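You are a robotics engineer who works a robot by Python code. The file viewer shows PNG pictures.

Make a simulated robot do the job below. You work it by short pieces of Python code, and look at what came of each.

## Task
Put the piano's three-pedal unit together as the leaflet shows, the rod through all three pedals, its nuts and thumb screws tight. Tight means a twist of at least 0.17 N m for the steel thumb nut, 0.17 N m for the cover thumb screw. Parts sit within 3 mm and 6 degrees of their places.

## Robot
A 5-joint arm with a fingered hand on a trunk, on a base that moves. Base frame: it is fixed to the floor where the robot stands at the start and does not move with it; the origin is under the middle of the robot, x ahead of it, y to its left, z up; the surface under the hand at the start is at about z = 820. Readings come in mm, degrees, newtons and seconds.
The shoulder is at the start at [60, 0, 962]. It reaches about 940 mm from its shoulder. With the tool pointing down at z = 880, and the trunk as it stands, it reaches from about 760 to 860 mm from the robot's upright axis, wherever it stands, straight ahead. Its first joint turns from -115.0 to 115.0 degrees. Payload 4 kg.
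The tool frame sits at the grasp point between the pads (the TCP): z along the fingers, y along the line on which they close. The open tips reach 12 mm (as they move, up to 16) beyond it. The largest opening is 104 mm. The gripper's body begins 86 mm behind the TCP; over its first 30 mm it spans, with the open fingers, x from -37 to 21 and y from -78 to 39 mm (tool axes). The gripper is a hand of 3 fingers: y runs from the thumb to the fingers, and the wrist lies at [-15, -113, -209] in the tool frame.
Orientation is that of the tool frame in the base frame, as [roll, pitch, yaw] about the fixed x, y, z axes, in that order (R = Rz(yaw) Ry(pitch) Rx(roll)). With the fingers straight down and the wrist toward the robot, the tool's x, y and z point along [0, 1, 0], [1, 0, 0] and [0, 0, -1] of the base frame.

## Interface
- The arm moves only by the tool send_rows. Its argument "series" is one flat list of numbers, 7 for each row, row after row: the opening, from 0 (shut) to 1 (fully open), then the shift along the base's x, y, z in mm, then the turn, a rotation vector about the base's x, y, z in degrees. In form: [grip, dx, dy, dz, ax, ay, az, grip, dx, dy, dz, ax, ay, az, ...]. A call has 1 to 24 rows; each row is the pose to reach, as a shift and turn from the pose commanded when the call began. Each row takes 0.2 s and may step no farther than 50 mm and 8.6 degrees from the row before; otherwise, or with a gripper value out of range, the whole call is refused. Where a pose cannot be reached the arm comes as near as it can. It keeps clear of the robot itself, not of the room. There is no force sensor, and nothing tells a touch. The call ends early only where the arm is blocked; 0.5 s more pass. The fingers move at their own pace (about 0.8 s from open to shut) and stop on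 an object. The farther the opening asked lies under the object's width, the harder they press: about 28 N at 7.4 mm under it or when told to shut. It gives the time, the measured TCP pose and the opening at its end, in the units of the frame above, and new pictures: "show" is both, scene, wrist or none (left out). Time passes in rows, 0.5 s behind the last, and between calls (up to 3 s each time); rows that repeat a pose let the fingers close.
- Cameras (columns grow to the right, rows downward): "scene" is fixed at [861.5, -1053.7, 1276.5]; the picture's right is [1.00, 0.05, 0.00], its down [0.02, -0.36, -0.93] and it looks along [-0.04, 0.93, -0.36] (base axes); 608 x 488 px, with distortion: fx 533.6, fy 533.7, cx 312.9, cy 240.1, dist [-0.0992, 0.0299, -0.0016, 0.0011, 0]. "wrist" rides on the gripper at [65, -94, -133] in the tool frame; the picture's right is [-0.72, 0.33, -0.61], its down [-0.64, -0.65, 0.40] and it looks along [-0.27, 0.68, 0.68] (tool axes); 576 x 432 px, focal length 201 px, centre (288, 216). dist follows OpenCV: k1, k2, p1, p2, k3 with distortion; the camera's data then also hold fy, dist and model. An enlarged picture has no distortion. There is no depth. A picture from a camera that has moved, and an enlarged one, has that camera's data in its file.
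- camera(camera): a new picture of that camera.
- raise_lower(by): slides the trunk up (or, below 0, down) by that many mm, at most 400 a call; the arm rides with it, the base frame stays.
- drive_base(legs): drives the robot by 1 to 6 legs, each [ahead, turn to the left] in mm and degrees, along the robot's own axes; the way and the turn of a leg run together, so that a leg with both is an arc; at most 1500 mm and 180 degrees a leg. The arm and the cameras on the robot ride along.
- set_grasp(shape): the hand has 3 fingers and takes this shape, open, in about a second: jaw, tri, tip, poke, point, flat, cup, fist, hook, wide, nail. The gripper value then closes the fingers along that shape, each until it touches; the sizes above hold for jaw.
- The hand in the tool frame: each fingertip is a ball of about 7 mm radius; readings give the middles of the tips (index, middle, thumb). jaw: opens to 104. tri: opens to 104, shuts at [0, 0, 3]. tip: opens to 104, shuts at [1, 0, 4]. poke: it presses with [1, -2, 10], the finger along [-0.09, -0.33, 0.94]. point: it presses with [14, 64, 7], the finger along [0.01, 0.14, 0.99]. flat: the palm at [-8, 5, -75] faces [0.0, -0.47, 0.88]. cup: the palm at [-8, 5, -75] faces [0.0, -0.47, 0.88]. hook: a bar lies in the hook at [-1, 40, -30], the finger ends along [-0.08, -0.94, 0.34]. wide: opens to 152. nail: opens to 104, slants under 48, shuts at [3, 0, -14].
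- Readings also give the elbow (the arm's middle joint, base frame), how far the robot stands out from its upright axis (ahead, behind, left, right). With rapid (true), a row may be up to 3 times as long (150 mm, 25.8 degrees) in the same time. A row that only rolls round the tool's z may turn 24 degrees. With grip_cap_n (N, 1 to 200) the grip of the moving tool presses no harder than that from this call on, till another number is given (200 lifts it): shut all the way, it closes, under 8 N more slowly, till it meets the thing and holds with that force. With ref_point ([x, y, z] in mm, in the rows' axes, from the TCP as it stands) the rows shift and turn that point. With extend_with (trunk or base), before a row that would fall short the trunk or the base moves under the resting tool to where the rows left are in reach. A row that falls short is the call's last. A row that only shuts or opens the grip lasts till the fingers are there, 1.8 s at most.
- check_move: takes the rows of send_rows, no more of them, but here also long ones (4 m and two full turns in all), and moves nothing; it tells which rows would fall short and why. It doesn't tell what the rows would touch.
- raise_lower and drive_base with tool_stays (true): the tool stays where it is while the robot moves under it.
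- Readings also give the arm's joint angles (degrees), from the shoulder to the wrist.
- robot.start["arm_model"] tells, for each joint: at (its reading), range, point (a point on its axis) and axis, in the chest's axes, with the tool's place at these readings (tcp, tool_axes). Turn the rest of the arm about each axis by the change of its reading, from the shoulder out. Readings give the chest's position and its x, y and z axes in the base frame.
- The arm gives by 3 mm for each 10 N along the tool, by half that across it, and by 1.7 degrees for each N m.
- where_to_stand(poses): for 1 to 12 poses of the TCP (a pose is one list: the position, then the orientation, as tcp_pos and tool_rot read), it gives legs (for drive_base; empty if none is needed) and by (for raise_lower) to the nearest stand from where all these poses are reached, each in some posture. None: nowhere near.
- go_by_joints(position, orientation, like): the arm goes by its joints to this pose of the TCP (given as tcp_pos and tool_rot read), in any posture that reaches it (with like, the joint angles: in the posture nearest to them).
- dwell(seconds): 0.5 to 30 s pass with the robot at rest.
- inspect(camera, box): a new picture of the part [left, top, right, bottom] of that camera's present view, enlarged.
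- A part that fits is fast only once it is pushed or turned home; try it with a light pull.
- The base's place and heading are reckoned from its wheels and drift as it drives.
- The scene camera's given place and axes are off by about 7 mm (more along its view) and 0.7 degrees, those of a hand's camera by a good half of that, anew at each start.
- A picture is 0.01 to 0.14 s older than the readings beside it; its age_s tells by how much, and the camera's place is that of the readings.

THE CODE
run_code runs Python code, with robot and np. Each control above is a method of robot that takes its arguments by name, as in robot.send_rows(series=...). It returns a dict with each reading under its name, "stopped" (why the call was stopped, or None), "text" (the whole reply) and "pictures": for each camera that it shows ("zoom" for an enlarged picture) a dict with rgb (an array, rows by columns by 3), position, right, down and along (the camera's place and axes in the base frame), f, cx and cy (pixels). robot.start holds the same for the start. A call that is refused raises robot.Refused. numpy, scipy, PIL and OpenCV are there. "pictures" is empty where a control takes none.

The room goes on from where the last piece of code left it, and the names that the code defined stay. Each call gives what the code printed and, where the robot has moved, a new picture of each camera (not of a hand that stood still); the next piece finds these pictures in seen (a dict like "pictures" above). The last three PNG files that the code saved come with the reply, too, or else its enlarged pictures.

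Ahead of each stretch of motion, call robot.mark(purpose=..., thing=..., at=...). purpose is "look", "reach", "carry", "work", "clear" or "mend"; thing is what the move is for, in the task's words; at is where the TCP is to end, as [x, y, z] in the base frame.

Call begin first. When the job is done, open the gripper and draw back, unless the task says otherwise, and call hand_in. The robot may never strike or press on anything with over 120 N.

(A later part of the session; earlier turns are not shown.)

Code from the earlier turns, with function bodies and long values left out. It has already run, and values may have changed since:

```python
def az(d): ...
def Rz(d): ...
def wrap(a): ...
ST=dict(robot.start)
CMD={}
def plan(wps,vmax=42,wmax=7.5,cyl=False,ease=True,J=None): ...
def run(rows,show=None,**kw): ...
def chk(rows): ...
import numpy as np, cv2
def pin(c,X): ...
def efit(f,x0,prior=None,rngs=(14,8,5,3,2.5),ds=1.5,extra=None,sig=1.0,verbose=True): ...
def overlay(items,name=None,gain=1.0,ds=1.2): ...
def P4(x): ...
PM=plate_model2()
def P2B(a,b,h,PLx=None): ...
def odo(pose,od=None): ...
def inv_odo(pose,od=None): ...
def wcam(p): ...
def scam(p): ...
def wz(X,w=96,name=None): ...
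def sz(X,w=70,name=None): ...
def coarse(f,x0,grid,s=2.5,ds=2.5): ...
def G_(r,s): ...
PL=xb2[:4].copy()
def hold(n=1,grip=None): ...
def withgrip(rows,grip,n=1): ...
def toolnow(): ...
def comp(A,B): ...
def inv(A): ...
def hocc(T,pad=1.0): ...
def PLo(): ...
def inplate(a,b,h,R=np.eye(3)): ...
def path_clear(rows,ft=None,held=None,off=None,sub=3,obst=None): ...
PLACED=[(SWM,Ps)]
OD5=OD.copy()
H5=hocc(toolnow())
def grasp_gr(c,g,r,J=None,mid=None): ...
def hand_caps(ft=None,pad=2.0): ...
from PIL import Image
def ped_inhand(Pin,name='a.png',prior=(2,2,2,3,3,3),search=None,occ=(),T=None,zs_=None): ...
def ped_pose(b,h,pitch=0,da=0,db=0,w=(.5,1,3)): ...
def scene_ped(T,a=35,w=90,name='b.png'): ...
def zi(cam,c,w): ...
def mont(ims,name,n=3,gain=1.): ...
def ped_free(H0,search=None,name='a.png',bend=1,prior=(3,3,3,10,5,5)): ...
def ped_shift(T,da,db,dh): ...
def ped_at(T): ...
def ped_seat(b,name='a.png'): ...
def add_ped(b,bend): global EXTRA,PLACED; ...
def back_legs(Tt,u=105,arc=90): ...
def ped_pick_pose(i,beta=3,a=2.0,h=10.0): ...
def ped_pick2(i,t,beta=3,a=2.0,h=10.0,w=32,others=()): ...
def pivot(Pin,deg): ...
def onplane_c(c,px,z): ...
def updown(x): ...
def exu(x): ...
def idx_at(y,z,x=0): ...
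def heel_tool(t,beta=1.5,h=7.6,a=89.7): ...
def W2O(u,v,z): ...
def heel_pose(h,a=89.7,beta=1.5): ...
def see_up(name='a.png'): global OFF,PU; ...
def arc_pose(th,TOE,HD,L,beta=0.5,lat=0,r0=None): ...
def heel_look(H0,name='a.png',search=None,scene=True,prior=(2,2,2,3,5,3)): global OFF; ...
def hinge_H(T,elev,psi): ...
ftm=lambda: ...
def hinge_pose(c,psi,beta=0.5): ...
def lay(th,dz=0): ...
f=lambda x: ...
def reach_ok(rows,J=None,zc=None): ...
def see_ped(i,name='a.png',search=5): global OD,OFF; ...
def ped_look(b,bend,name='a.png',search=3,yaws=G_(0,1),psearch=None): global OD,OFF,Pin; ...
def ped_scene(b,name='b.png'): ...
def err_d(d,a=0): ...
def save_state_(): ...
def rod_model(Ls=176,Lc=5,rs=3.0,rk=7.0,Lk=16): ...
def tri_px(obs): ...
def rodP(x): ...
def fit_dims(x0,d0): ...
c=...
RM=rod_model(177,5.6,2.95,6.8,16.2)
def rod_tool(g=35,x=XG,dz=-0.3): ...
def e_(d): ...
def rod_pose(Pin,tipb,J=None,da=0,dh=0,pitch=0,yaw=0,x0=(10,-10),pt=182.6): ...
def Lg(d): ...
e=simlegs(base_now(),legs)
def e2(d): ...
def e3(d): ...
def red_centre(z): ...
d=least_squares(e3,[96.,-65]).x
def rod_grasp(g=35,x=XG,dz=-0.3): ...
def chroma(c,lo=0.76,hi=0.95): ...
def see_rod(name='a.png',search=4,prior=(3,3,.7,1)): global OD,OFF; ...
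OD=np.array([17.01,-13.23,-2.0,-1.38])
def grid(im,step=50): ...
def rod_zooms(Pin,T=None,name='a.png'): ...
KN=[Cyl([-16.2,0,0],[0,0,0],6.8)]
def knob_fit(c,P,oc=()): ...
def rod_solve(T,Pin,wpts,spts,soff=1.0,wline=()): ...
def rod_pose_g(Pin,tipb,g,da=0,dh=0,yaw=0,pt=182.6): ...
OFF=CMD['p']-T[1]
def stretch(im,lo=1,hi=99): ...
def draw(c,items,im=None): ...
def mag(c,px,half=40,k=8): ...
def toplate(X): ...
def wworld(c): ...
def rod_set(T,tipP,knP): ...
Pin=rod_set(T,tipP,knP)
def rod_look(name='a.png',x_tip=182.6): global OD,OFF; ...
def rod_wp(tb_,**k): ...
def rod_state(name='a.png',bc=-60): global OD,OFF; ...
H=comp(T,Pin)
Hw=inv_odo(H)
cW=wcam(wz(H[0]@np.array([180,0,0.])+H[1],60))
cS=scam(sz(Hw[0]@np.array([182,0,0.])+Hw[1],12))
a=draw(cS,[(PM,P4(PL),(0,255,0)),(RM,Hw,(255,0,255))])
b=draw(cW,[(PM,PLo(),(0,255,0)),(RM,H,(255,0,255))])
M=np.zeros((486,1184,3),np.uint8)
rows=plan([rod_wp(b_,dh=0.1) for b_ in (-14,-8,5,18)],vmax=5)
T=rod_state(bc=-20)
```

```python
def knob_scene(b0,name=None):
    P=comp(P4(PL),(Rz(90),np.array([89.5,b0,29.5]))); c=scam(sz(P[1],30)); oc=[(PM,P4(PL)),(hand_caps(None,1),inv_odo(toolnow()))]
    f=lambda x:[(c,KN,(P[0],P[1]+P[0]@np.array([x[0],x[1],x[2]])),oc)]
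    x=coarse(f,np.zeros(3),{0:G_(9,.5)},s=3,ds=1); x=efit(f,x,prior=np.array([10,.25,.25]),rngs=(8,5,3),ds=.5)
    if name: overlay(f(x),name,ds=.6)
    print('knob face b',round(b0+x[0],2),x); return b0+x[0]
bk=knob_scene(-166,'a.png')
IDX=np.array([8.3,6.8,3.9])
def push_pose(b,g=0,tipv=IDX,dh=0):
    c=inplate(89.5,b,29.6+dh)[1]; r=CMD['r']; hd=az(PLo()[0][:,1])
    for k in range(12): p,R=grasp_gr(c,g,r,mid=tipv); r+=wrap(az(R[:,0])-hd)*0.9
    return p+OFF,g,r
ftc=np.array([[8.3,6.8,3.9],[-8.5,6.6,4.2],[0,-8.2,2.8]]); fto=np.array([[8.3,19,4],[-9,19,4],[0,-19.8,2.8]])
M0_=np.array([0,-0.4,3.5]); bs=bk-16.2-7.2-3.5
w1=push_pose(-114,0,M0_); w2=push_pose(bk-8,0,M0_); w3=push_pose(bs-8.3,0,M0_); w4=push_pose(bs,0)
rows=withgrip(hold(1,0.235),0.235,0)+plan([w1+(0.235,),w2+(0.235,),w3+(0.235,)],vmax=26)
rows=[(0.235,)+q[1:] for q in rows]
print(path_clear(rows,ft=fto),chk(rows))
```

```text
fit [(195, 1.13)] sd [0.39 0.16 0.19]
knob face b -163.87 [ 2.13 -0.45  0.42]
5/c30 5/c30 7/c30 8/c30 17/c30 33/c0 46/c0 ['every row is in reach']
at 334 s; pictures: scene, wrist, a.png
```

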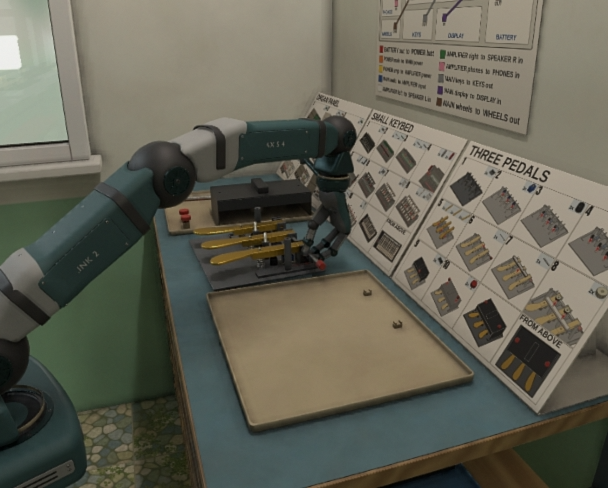

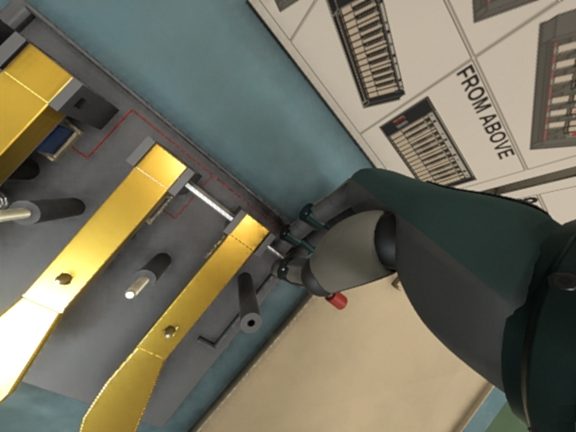

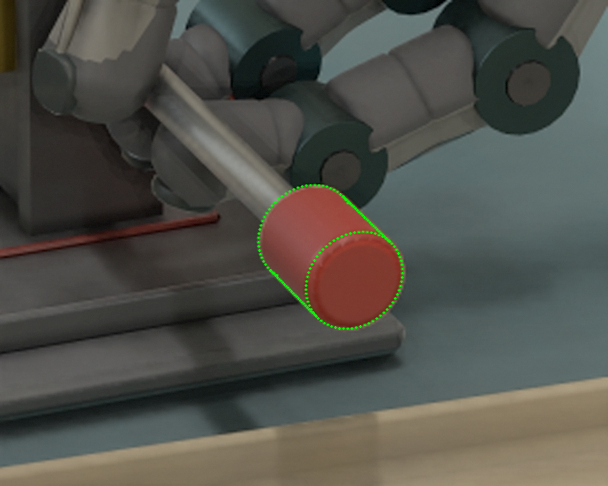

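```python
bk=-166; bs=bk-16.2-7.2-4
Mu=np.array([0,-0.4,15.0]); go=0.22
w1=push_pose(-118,0,Mu); w2=push_pose(bk-14,0,Mu+[0,0,4]); w3=push_pose(bs-10,0,Mu); w4=push_pose(bs,0)
run(hold(1,go))
rows=plan([w1+(go,),w2+(go,),w3+(0.12,),w4+(0,)],vmax=24); print(path_clear(rows,ft=fto),[round(q[0],2) for q in rows])
run(withgrip(rows,0,1)); print(ST['fingertips'])
T=rod_state(bc=-60); Ip=inv(PLo()); print([Ip[0]@(T[0]@np.array(t)+T[1])+Ip[1] for t in ST['fingertips']])
```

```text
t 334.8 tcp [833.  -84.4 858.7] err [-0.75  0.77  0.43] rot err [-0.07  0.04 -0.1 ] w 21.8 q [1.5, 50.3, 0.0, 43.8, 0.0, 90.0, 21.4] chest [367.4, -549.6, 892.2]
7/c30 15/c30 19/c30 25/c30 39/c0 53/c0 55/c0 [0.22, 0.22, 0.22, 0.22, 0.19, 0.06, 0.0]
t 336.9 tcp [ 865.6 -172.8  864.8] err [ 0.6  -2.   -0.39] rot err [-0.04  0.09  0.03] w 0.2 q [9.7, 38.8, 0.0, 62.4, 0.0, 78.9, 12.1] chest [367.4, -549.6, 892.2]
[[9.4, 4.6, 4.7], [-8.0, 4.4, 3.7], [-0.1, -6.8, 3.3]]
fit [(195, 0.35), (598, 0.32)] sd [0.09 0.05 0.12 0.04]
OD [ 16.22 -12.29  -1.37  -2.06] [ 0.76 -0.52 -2.11 -0.12] OFF [ 1.37 -0.05  1.52]
fit [(785, 0.33)] sd [0.03 0.1  0.03]
plate moved (scene) [-0.09 -0.01 -0.01]
knob in hand px shift [54.83 69.86]
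tip by hand [ 83.89 -73.81  40.24] grasp [  85.71 -203.36   37.08]
[array([  87.71, -192.91,   30.42]), array([  88.12, -210.31,   31.34]), array([  79.44, -202.4 ,   38.42])]
at 337 s; pictures: scene, wrist, a.png
```

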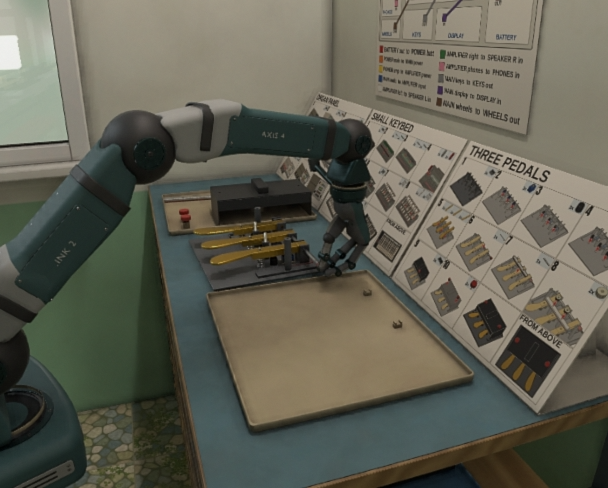

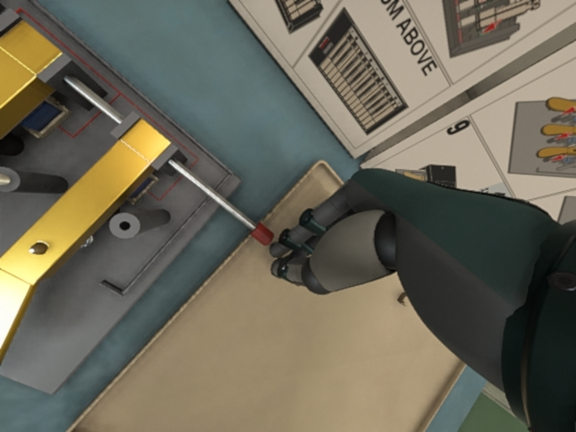

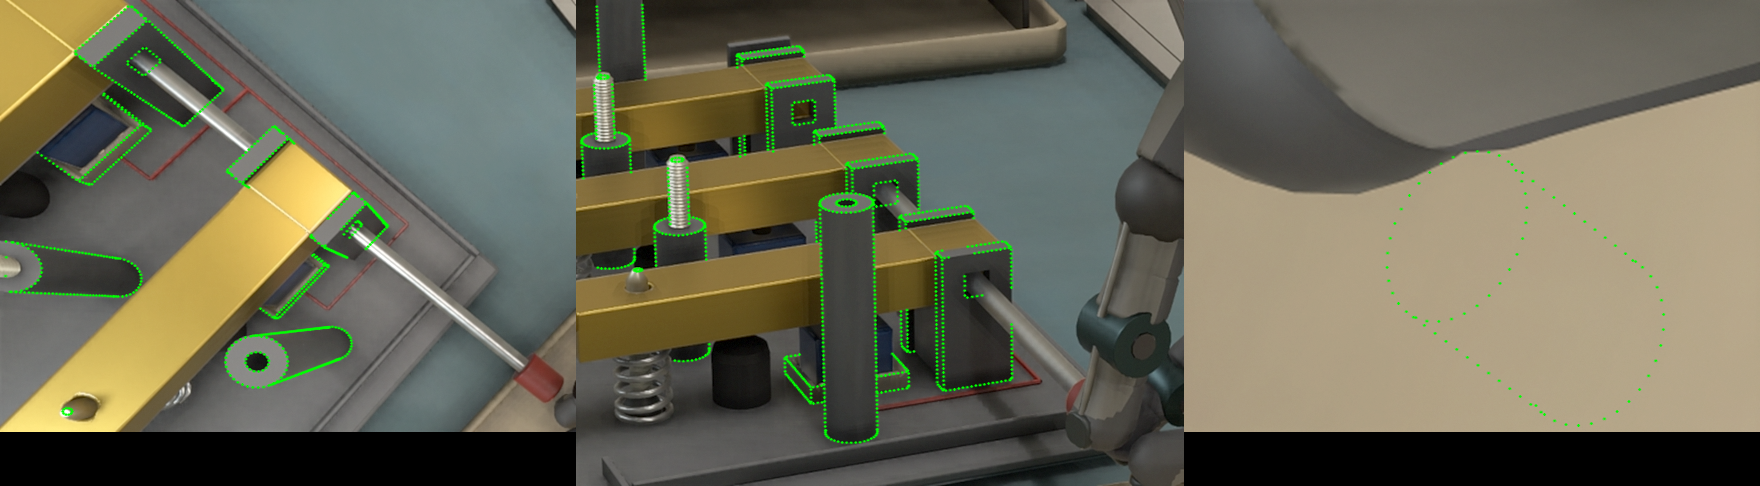

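```python
IDX=np.array([9.2,4.8,4.4])
def knob_wrist(b0,name='b.png'):
    T=toolnow(); P=inplate(89.5,b0,29.4,Rz(90)); c=wcam(wz(P[1],72)); oc=[hocc(T,0),(PM,PLo())]
    f=lambda x:[(c,KN,(P[0],P[1]+P[0]@x),oc)]
    x=coarse(f,np.zeros(3),{0:G_(9,.5)},s=3,ds=1); x=efit(f,x,prior=np.array([10,.5,.3]),rngs=(8,5,3),ds=.5)
    overlay(f(x)+[(c,PM,PLo(),[hocc(T,0),(KN,f(x)[0][2])])],name,ds=.6); print('knob face b',round(b0+x[0],2),x); return b0+x[0]
rows=plan([push_pose(b_,0,IDX)+(0,) for b_ in (-188,-170,-153,-140)],vmax=7); print(len(rows),path_clear(rows)); run(rows); print(ST['fingertips'])
T=rod_state(bc=-40); Ip=inv(PLo()); print([Ip[0]@(T[0]@np.array(t)+T[1])+Ip[1] for t in ST['fingertips']]); bk=knob_wrist(-117)
```

```text
9 55/c0 49/c0 43/c0 38/c0 32/c30 27/c30 23/c30 21/c30 20/c30
t 339.0 tcp [ 845.8 -121.1  863.9] err [-0.49 -0.03 -0.34] rot err [-0.17  0.15  0.09] w 0.2 q [4.8, 42.3, 0.0, 56.6, 0.0, 81.3, 17.0] chest [367.5, -549.5, 892.2]
[[9.7, 2.8, 4.1], [-8.5, 1.8, 4.0], [0.4, -5.6, 2.2]]
fit [(175, 0.7), (667, 0.41)] sd [0.1  0.04 0.12 0.04]
OD [ 15.97 -13.    -1.01  -2.1 ] [-0.25 -0.71  0.35 -0.04] OFF [ 1.59 -0.11  0.4 ]
fit [(740, 0.34)] sd [0.04 0.1  0.03]
plate moved (scene) [-0.09 -0.01 -0.01]
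knob in hand px shift [47.66 41.21]
tip by hand [ 85.5  -19.94  39.95] grasp [  87.48 -149.49   36.91]
[array([  88.37, -138.75,   31.81]), array([  87.63, -156.95,   32.51]), array([  82.83, -148.04,   38.42])]
fit [(173, 0.31)] sd [0.06 0.03 0.25]
knob face b -116.25 [ 0.75 -0.68 -0.1 ]
at 339 s; pictures: scene, wrist, a.png, b.png
```

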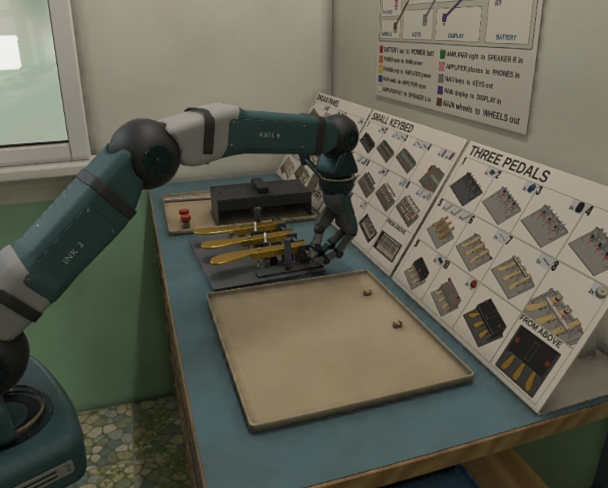

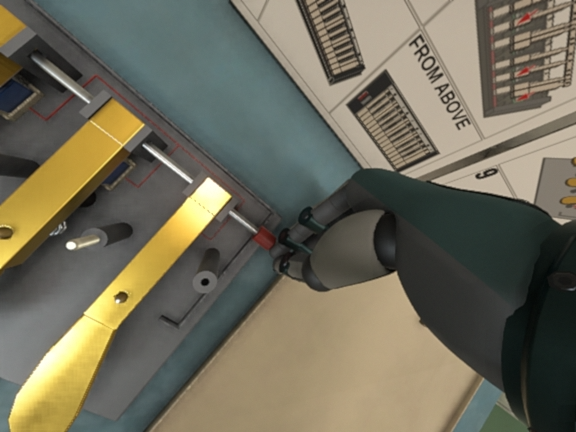

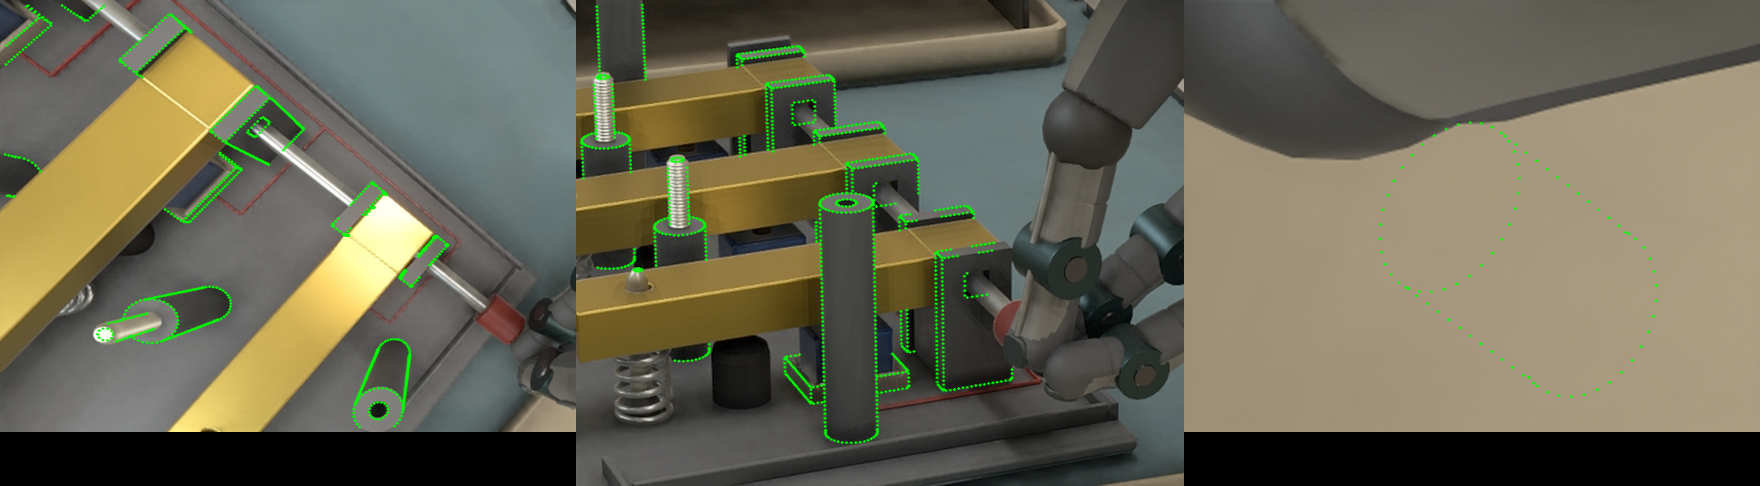

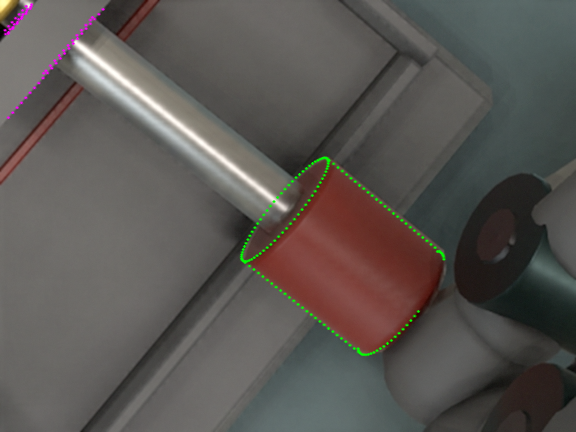

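```python
import inspect as _insp
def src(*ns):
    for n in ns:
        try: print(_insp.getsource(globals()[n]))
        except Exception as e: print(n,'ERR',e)
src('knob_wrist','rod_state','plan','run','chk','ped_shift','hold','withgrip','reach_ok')
```

```text
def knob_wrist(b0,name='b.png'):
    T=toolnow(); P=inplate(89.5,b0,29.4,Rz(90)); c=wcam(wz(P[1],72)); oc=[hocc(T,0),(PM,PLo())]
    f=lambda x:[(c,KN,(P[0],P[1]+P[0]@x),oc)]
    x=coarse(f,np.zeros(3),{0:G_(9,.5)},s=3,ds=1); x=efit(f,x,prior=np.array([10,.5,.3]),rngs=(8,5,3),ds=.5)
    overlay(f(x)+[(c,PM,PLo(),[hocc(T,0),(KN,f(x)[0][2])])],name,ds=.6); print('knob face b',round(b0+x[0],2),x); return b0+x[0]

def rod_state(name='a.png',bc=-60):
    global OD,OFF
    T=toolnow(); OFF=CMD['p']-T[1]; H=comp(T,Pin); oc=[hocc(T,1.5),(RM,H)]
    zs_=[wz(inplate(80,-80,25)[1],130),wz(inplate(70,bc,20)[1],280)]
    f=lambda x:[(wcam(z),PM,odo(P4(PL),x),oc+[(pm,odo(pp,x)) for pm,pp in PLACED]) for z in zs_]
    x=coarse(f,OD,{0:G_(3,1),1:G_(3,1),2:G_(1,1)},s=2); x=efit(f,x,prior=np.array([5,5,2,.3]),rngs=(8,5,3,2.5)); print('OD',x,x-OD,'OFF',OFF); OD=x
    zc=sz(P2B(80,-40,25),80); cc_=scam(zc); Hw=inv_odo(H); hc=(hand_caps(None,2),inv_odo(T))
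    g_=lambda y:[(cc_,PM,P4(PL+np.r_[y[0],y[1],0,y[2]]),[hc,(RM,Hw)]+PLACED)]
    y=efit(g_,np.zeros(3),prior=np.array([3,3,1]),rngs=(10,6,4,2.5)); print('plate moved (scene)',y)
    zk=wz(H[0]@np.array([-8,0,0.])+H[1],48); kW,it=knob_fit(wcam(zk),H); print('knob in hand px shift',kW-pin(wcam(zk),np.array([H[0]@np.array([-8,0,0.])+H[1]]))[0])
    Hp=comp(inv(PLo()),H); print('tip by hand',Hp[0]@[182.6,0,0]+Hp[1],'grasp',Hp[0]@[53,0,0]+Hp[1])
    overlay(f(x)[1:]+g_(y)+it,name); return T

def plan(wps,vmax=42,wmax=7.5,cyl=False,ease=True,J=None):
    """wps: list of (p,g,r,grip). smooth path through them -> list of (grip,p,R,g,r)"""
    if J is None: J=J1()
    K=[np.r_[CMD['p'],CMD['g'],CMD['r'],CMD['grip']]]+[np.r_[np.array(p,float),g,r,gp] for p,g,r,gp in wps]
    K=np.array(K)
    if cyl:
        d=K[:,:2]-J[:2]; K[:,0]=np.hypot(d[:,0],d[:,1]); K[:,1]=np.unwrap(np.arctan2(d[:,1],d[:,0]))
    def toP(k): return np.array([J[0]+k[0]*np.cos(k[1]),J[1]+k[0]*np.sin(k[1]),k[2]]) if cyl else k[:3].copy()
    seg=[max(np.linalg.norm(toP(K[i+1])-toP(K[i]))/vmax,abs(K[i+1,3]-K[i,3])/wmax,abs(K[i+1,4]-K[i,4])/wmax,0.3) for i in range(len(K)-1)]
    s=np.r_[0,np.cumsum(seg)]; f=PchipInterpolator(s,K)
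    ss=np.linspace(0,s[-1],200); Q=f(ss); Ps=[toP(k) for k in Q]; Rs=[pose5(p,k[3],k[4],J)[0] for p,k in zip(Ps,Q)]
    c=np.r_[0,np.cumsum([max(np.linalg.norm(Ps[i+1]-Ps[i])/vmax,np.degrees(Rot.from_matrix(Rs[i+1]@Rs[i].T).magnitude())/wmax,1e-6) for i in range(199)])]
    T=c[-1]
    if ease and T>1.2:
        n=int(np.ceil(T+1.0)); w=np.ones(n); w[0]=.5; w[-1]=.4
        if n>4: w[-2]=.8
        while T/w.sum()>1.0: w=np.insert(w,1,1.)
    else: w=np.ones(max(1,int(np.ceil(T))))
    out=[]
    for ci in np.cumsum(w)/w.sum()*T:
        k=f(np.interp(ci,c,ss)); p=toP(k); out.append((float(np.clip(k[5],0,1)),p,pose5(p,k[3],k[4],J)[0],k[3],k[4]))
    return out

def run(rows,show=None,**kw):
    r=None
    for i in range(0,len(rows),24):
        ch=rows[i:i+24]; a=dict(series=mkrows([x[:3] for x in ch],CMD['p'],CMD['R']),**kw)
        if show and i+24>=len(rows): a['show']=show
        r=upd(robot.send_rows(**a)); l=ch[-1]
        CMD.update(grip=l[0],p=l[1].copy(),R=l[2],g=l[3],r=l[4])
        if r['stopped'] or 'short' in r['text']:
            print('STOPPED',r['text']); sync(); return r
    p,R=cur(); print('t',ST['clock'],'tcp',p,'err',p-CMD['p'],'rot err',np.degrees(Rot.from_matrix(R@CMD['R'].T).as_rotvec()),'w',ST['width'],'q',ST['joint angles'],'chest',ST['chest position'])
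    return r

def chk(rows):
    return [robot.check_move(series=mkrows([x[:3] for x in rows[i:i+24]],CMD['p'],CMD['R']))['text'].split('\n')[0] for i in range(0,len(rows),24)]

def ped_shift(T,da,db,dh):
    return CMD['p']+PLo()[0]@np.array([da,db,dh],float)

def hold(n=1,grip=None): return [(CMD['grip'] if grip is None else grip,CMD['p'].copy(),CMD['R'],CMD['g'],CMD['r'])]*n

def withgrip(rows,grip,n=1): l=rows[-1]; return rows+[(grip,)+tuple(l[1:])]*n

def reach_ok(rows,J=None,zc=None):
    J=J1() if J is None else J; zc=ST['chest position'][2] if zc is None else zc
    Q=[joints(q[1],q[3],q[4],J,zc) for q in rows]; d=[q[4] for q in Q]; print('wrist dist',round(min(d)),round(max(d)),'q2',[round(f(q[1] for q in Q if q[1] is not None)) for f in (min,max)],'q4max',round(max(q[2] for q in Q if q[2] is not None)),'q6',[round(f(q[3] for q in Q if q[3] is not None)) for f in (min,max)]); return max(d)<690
at 339 s; pictures: none, as the robot has not moved
```

```python
robot.mark(purpose='work',thing='rod',at=[float(v) for v in push_pose(-112,0,IDX)[0]])
rows=plan([push_pose(b,0,IDX)+(0,) for b in (-132,-124,-115.5)],vmax=5)
print(len(rows),reach_ok(rows),chk(rows))
run(rows)
print(ST['fingertips'] if 'fingertips' in ST else [k for k in ST])
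b=knob_wrist(-92)
T=rod_state()
```

```text
wrist dist 646 652 q2 [42, 44] q4max 57 q6 [81, 82]
7 True ['every row is in reach']
t 340.7 tcp [ 835.8 -100.4  863.8] err [-1.24 -1.2   0.33] rot err [-0.13  0.06 -0.05] w 0.2 q [2.7, 43.9, 0.0, 53.8, 0.0, 82.4, 19.1] chest [367.4, -549.6, 892.2]
[[9.7, 2.8, 4.1], [-8.5, 1.8, 4.0], [0.4, -5.6, 2.2]]
fit [(182, 0.33)] sd [0.07 0.03 0.25]
knob face b -92.54 [-0.54 -0.81  0.01]
fit [(223, 0.63), (637, 0.36)] sd [0.09 0.04 0.14 0.04]
OD [ 16.16 -12.75  -0.65  -2.25] [ 0.19  0.25  0.36 -0.15] OFF [ 0.99  0.39 -0.29]
fit [(736, 0.36)] sd [0.04 0.11 0.03]
plate moved (scene) [-0.09  0.   -0.01]
knob in hand px shift [47.53 41.23]
tip by hand [85.25  3.18 39.43] grasp [  87.18 -126.37   36.46]
at 341 s; pictures: scene, wrist, b.png, a.png
```

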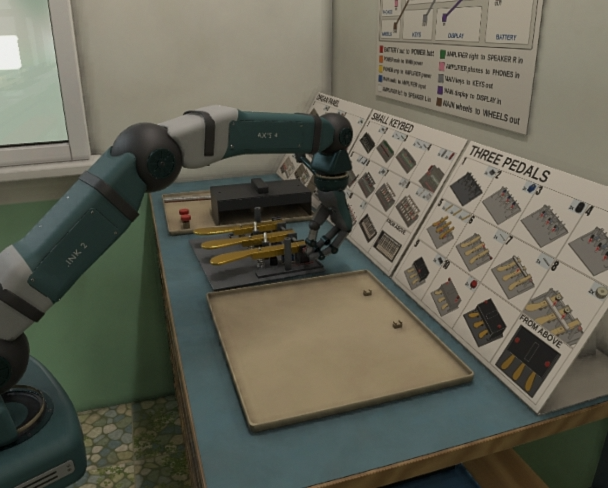

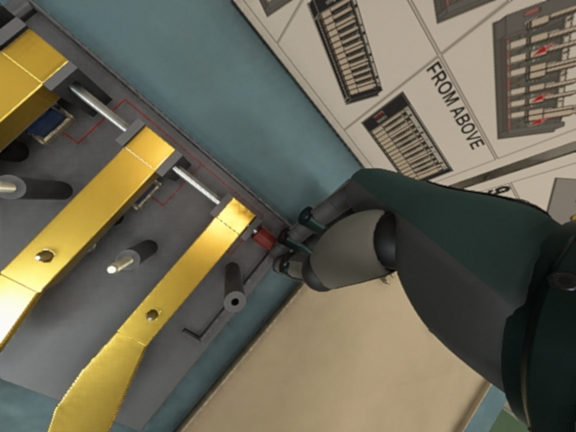

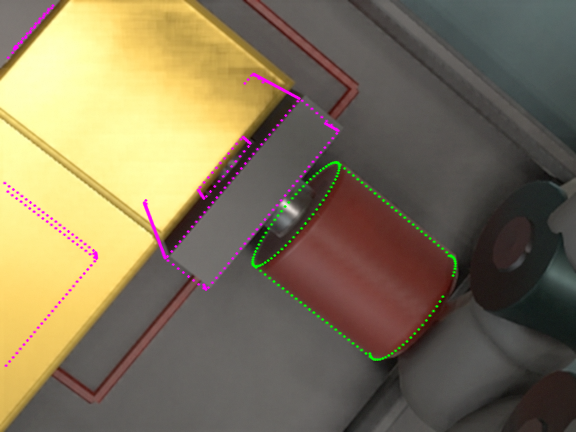

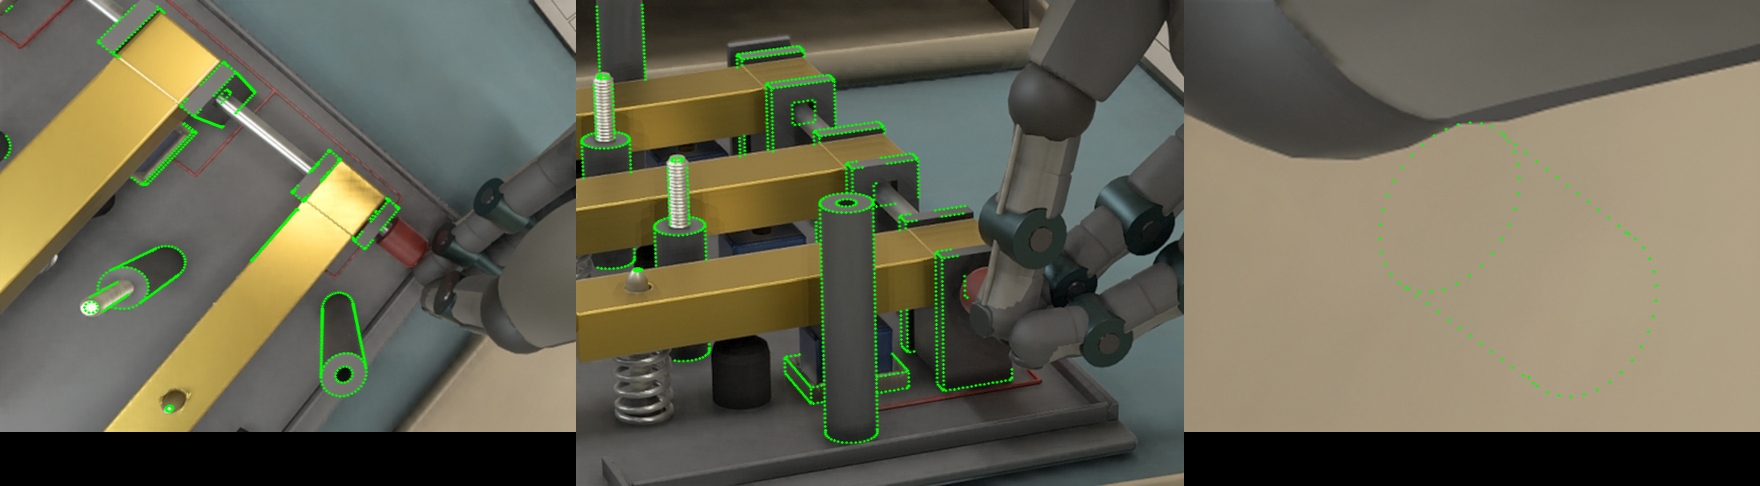

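```python
rows=plan([push_pose(-111.3,0,IDX)+(0,)],vmax=2.2,ease=False)
print(len(rows),chk(rows))
run(rows)
b=knob_wrist(-89)
T=rod_state()
z1=sz(P2B(89.5,90,30),40); z2=wz(inplate(89.5,90,30)[1],70)
mont([z1,z2],'c.png')
```

```text
3 ['every row is in reach']
t 341.8 tcp [835.5 -96.2 862.7] err [ 0.27 -1.46 -0.45] rot err [-0.13  0.06 -0.08] w 0.2 q [2.3, 44.5, 0.0, 53.1, 0.0, 82.6, 19.5] chest [367.5, -549.7, 892.2]
fit [(92, 0.54)] sd [0.09 0.03 0.28]
knob face b -89.45 [-0.45 -0.35 -0.18]
fit [(249, 0.51), (640, 0.35)] sd [0.09 0.04 0.14 0.04]
OD [ 16.51 -13.    -0.77  -2.13] [ 0.35 -0.25 -0.12  0.11] OFF [0.6  1.06 0.71]
fit [(735, 0.37)] sd [0.04 0.11 0.03]
plate moved (scene) [-0.09 -0.   -0.01]
knob in hand px shift [47.98 41.68]
tip by hand [85.27  7.43 38.29] grasp [  87.13 -122.12   35.26]
Traceback (most recent call last):
  File "code234", line 7, in <module>
    mont([z1,z2],'c.png')
    ~~~~^^^^^^^^^^^^^^^^^
  File "code132", line 4, in mont
    H=max(i.shape[0] for i in ims); W=max(i.shape[1] for i in ims); rows_=int(np.ceil(len(ims)/n)); M=np.zeros((H*rows_,W*min(n,len(ims)),3),np.uint8)
  File "code132", line 4, in <genexpr>
    H=max(i.shape[0] for i in ims); W=max(i.shape[1] for i in ims); rows_=int(np.ceil(len(ims)/n)); M=np.zeros((H*rows_,W*min(n,len(ims)),3),np.uint8)
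          ^^^^^^^
AttributeError: 'dict' object has no attribute 'shape'
at 342 s; pictures: scene, wrist, b.png, a.png
```

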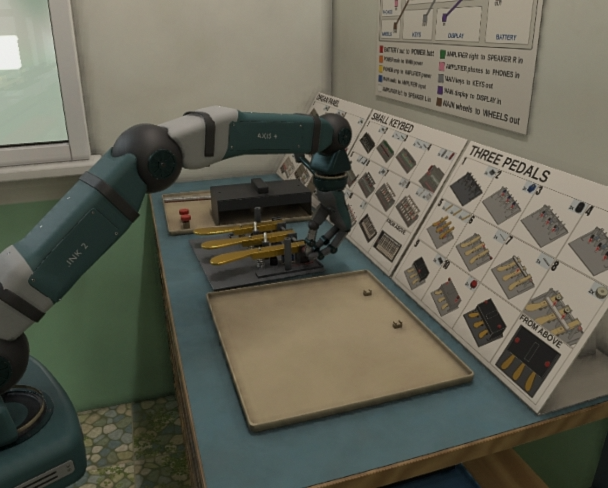

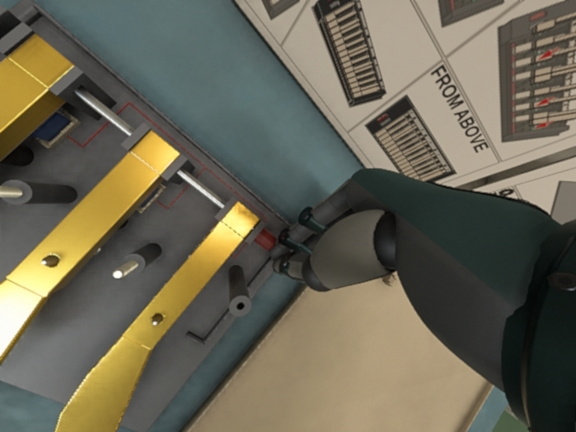

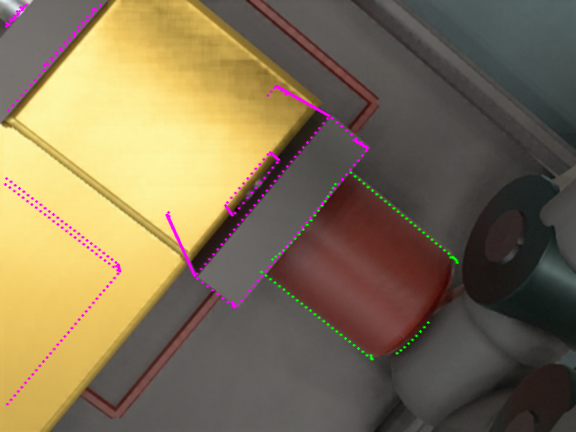

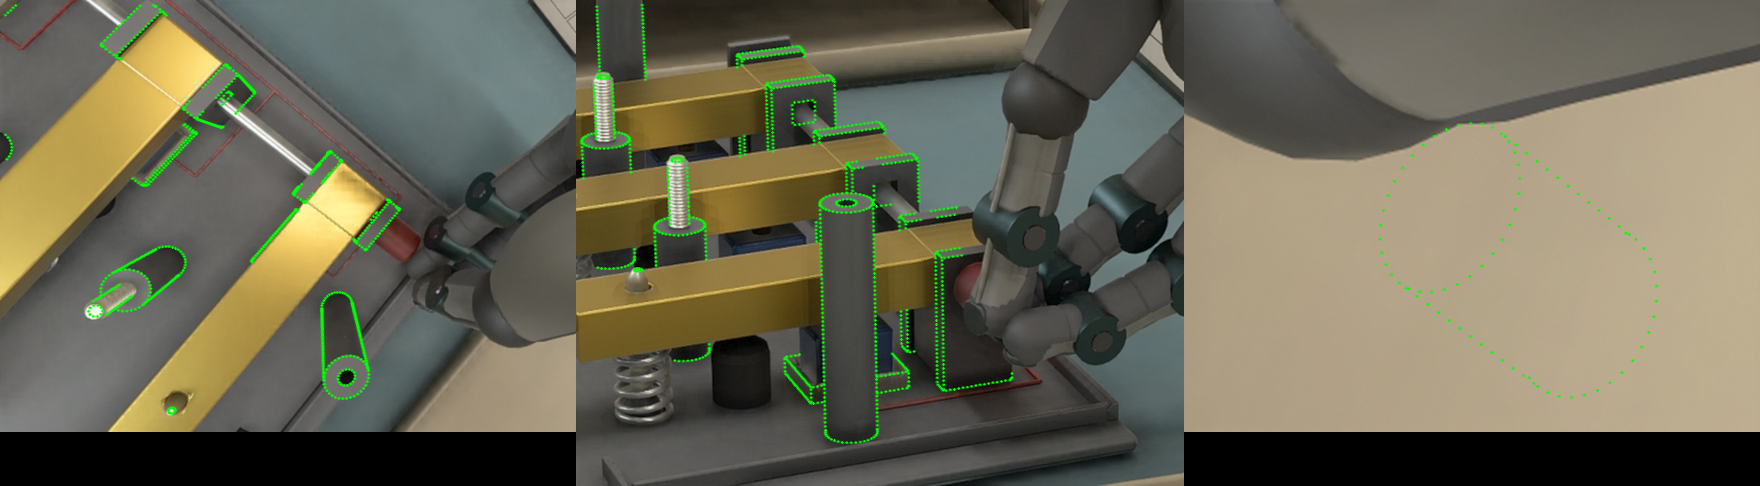

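```python
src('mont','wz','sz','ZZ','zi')
rows=plan([push_pose(-109.3,0,IDX)+(0,)],vmax=1.2,ease=False)
run(rows)
b=knob_wrist(-89)
T=rod_state()
z1=sz(P2B(89.5,90,30),40); z2=wz(inplate(89.5,90,30)[1],70)
mont([zi(z1),zi(z2)],'c.png')
```

```text
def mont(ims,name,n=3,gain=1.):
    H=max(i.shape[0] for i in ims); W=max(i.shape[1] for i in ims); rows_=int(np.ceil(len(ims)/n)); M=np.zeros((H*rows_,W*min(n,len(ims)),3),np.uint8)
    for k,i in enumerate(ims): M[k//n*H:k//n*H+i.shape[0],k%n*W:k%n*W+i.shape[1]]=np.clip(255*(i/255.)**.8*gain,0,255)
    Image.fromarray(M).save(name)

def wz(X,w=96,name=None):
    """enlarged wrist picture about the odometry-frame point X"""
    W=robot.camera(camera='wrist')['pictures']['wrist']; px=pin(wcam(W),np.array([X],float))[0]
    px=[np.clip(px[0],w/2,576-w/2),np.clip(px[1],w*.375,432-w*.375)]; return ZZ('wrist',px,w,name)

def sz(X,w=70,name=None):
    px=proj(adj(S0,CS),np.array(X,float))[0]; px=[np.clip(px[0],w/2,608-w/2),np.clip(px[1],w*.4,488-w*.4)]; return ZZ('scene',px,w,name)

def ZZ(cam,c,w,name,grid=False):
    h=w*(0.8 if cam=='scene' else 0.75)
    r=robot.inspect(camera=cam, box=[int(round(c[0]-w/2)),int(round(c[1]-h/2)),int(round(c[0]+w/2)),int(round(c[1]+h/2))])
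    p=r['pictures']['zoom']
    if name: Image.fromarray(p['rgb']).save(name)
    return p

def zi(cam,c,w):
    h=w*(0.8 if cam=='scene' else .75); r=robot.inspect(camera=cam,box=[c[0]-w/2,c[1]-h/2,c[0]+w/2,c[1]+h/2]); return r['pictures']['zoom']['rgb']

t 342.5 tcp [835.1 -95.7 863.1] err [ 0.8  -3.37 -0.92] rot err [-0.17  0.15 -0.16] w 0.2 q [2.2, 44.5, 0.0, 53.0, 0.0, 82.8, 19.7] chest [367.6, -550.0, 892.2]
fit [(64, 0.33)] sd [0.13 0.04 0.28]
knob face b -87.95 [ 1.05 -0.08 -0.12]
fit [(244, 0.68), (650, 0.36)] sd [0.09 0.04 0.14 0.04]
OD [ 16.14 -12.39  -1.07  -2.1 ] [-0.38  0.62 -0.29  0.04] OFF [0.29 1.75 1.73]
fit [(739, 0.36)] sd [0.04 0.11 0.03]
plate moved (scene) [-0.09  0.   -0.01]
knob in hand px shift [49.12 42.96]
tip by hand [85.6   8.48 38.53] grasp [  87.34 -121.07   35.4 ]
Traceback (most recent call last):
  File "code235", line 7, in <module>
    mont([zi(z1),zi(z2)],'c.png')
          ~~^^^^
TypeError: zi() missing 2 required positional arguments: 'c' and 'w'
at 343 s; pictures: scene, wrist, b.png, a.png
```

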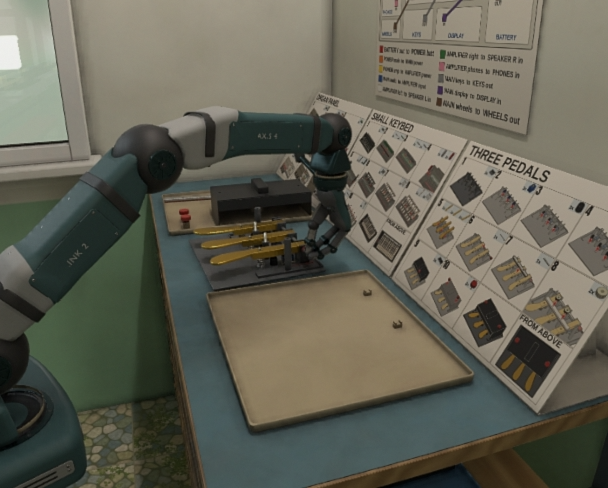

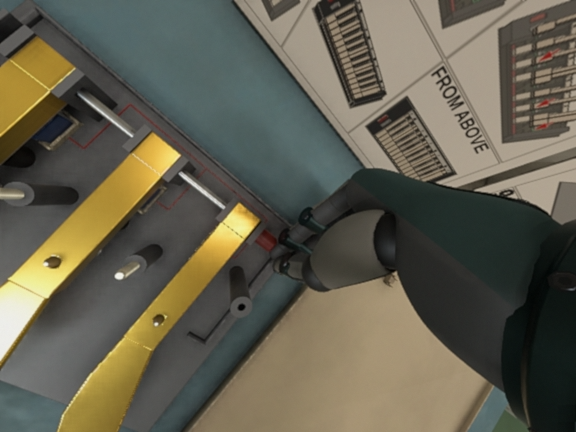

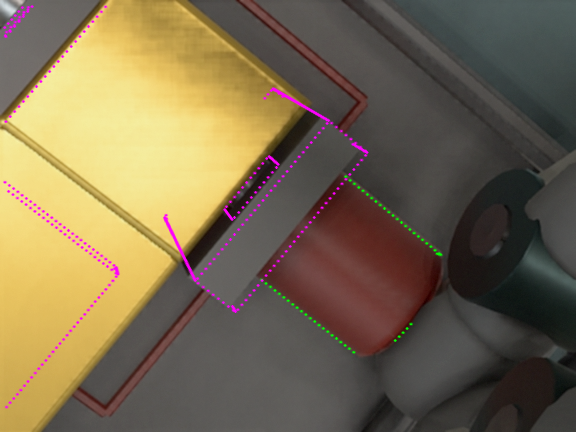

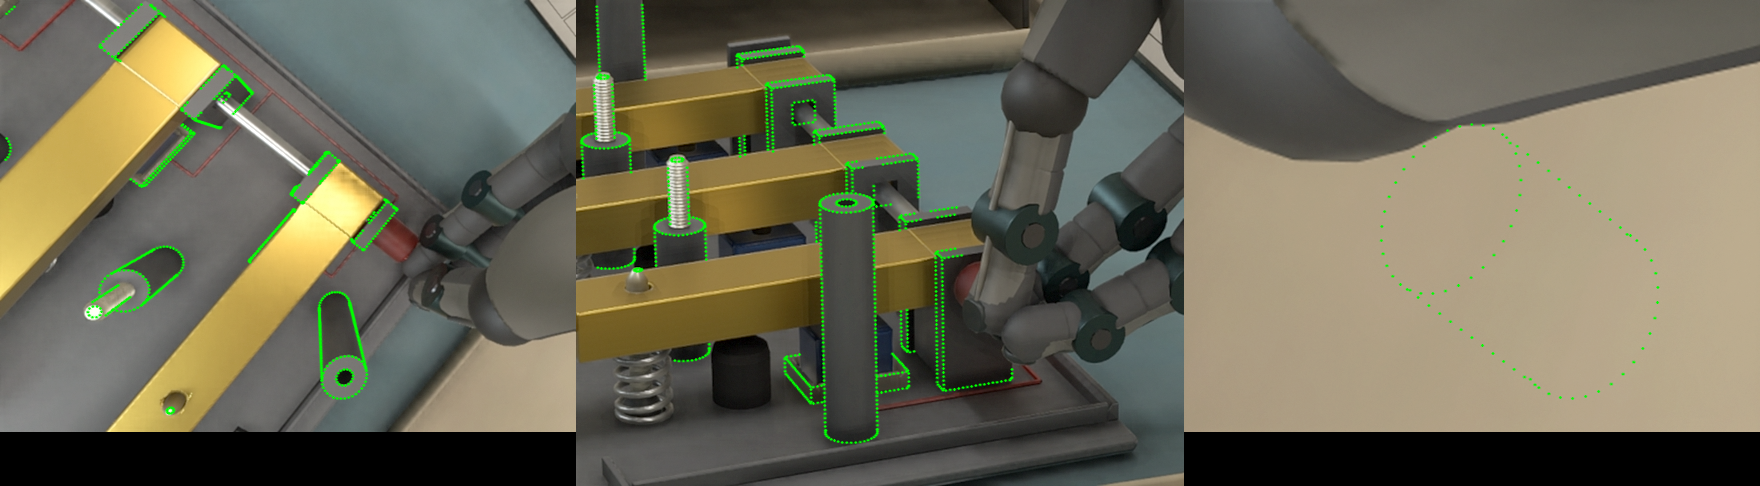

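```python
z1=sz(P2B(89.5,90,30),40); z2=wz(inplate(89.5,90,30)[1],70)
mont([z1['rgb'],z2['rgb']],'c.png')
a=zi('scene',(440,250),110); b=zi('scene',(485,322),100); c=zi('scene',(560,310),100); d=zi('scene',(530,360),110); e=zi('scene',(445,285),80); f=zi('scene',(495,270),90)
mont([a,f,c,e,b,d],'b.png')
for nm in ['barz','nutz','covz','barS','W5']:
    v=globals()[nm]; print(nm,type(v), (list(v.keys()) if isinstance(v,dict) else len(v)))
print(OD5,H5 if not isinstance(H5,tuple) else H5)
```

```text
Traceback (most recent call last):
  File "code236", line 3, in <module>
    a=zi('scene',(440,250),110); b=zi('scene',(485,322),100); c=zi('scene',(560,310),100); d=zi('scene',(530,360),110); e=zi('scene',(445,285),80); f=zi('scene',(495,270),90)
                                                                ~~^^^^^^^^^^^^^^^^^^^^^^^
  File "code132", line 2, in zi
    h=w*(0.8 if cam=='scene' else .75); r=robot.inspect(camera=cam,box=[c[0]-w/2,c[1]-h/2,c[0]+w/2,c[1]+h/2]); return r['pictures']['zoom']['rgb']
                                          ~~~~~~~~~~~~~^^^^^^^^^^^^^^^^^^^^^^^^^^^^^^^^^^^^^^^^^^^^^^^^^^^^^^
Refused: 610.0 is not a number from 0 to 608
at 343 s; pictures: c.png
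```

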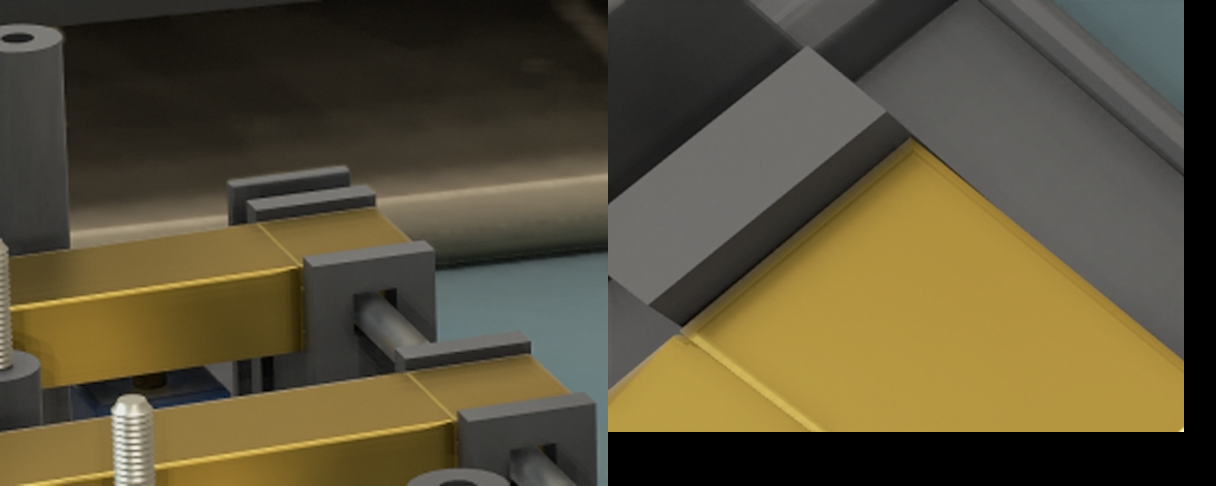

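```python
a=zi('scene',(440,250),110); b=zi('scene',(485,322),100); c=zi('scene',(555,310),100); d=zi('scene',(530,360),110); e=zi('scene',(445,285),80); f=zi('scene',(495,270),90)
mont([a,f,c,e,b,d],'b.png')
for nm in ['barz','nutz','covz','barS','W5']:
    v=globals()[nm]; print(nm,type(v), (list(v.keys()) if isinstance(v,dict) else len(v)))
print(OD5,H5)
ims=[]
for nm in ['barz','nutz','covz','barS','W5']:
    v=globals()[nm]
    if isinstance(v,dict) and 'rgb' in v: ims.append(v['rgb'])
mont(ims,'a.png')
```

```text
barz <class 'list'> 2
nutz <class 'dict'> ['position', 'right', 'down', 'along', 'f', 'cx', 'cy', 'age_s', 'rgb']
covz <class 'dict'> ['position', 'right', 'down', 'along', 'f', 'cx', 'cy', 'age_s', 'rgb']
barS <class 'dict'> ['position', 'right', 'down', 'along', 'f', 'cx', 'cy', 'age_s', 'rgb']
W5 <class 'dict'> ['position', 'right', 'down', 'along', 'f', 'cx', 'cy', 'age_s', 'rgb']
[ 2.05 -1.76  0.01 -0.76] ([{'k': 'cap', 'a': array([-0.2, 22.8,  3.8]), 'b': array([  1.63,  32.53, -10.09]), 'r': 8.7, 'solid': True}, {'k': 'cap', 'a': array([  1.63,  32.53, -10.09]), 'b': array([  5.29,  37.99, -36.09]), 'r': 10.3, 'solid': True}, {'k': 'cap', 'a': array([  5.29,  37.99, -36.09]), 'b': array([ 12.,  29., -84.]), 'r': 10.3, 'solid': True}, {'k': 'cap', 'a': array([-16.,  29., -84.]), 'b': array([-13.,  28., -27.]), 'r': 10.3, 'solid': True}, {'k': 'cap', 'a': array([-13.,  28., -27.]), 'b': array([-10.,   0., -29.]), 'r': 10.3, 'solid': True}, {'k': 'cap', 'a': array([-10.,   0., -29.]), 'b': array([ -8.1,  -4.2, -46.8]), 'r': 8.7, 'solid': True}, {'k': 'cap', 'a': array([  0.3, -23.2,   2.7]), 'b': array([  1.3 , -33.54, -18.  ]), 'r': 8.9, 'solid': True}, {'k': 'cap', 'a': array([  1.3 , -33.54, -18.  ]), 'b': array([  4.  , -40.77, -52.  ]), 'r': 11.0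, 'solid': True}, {'k': 'cap', 'a': array([  4.  , -40.77, -52.  ]), 'b': array([  5., -30., -95.]), 'r': 16.0, 'solid': True}, {'k': 'cap', 'a': array([   5.,  -55., -120.]), 'b': array([  5.,  20., -92.]), 'r': 21.0, 'solid': True}, {'k': 'cap', 'a': array([ -12.,  -55., -120.]), 'b': array([-12.,  20., -92.]), 'r': 18.0, 'solid': True}, {'k': 'cap', 'a': array([ -15.,  -55., -130.]), 'b': array([ -15., -113., -209.]), 'r': 37.0, 'solid': True}], (array([[-0.95,  0.31,  0.09],
       [ 0.31,  0.95, -0.  ],
       [-0.09,  0.02, -1.  ]]), array([490.31, 423.82, 950.06])))
at 343 s; pictures: b.png, a.png
```

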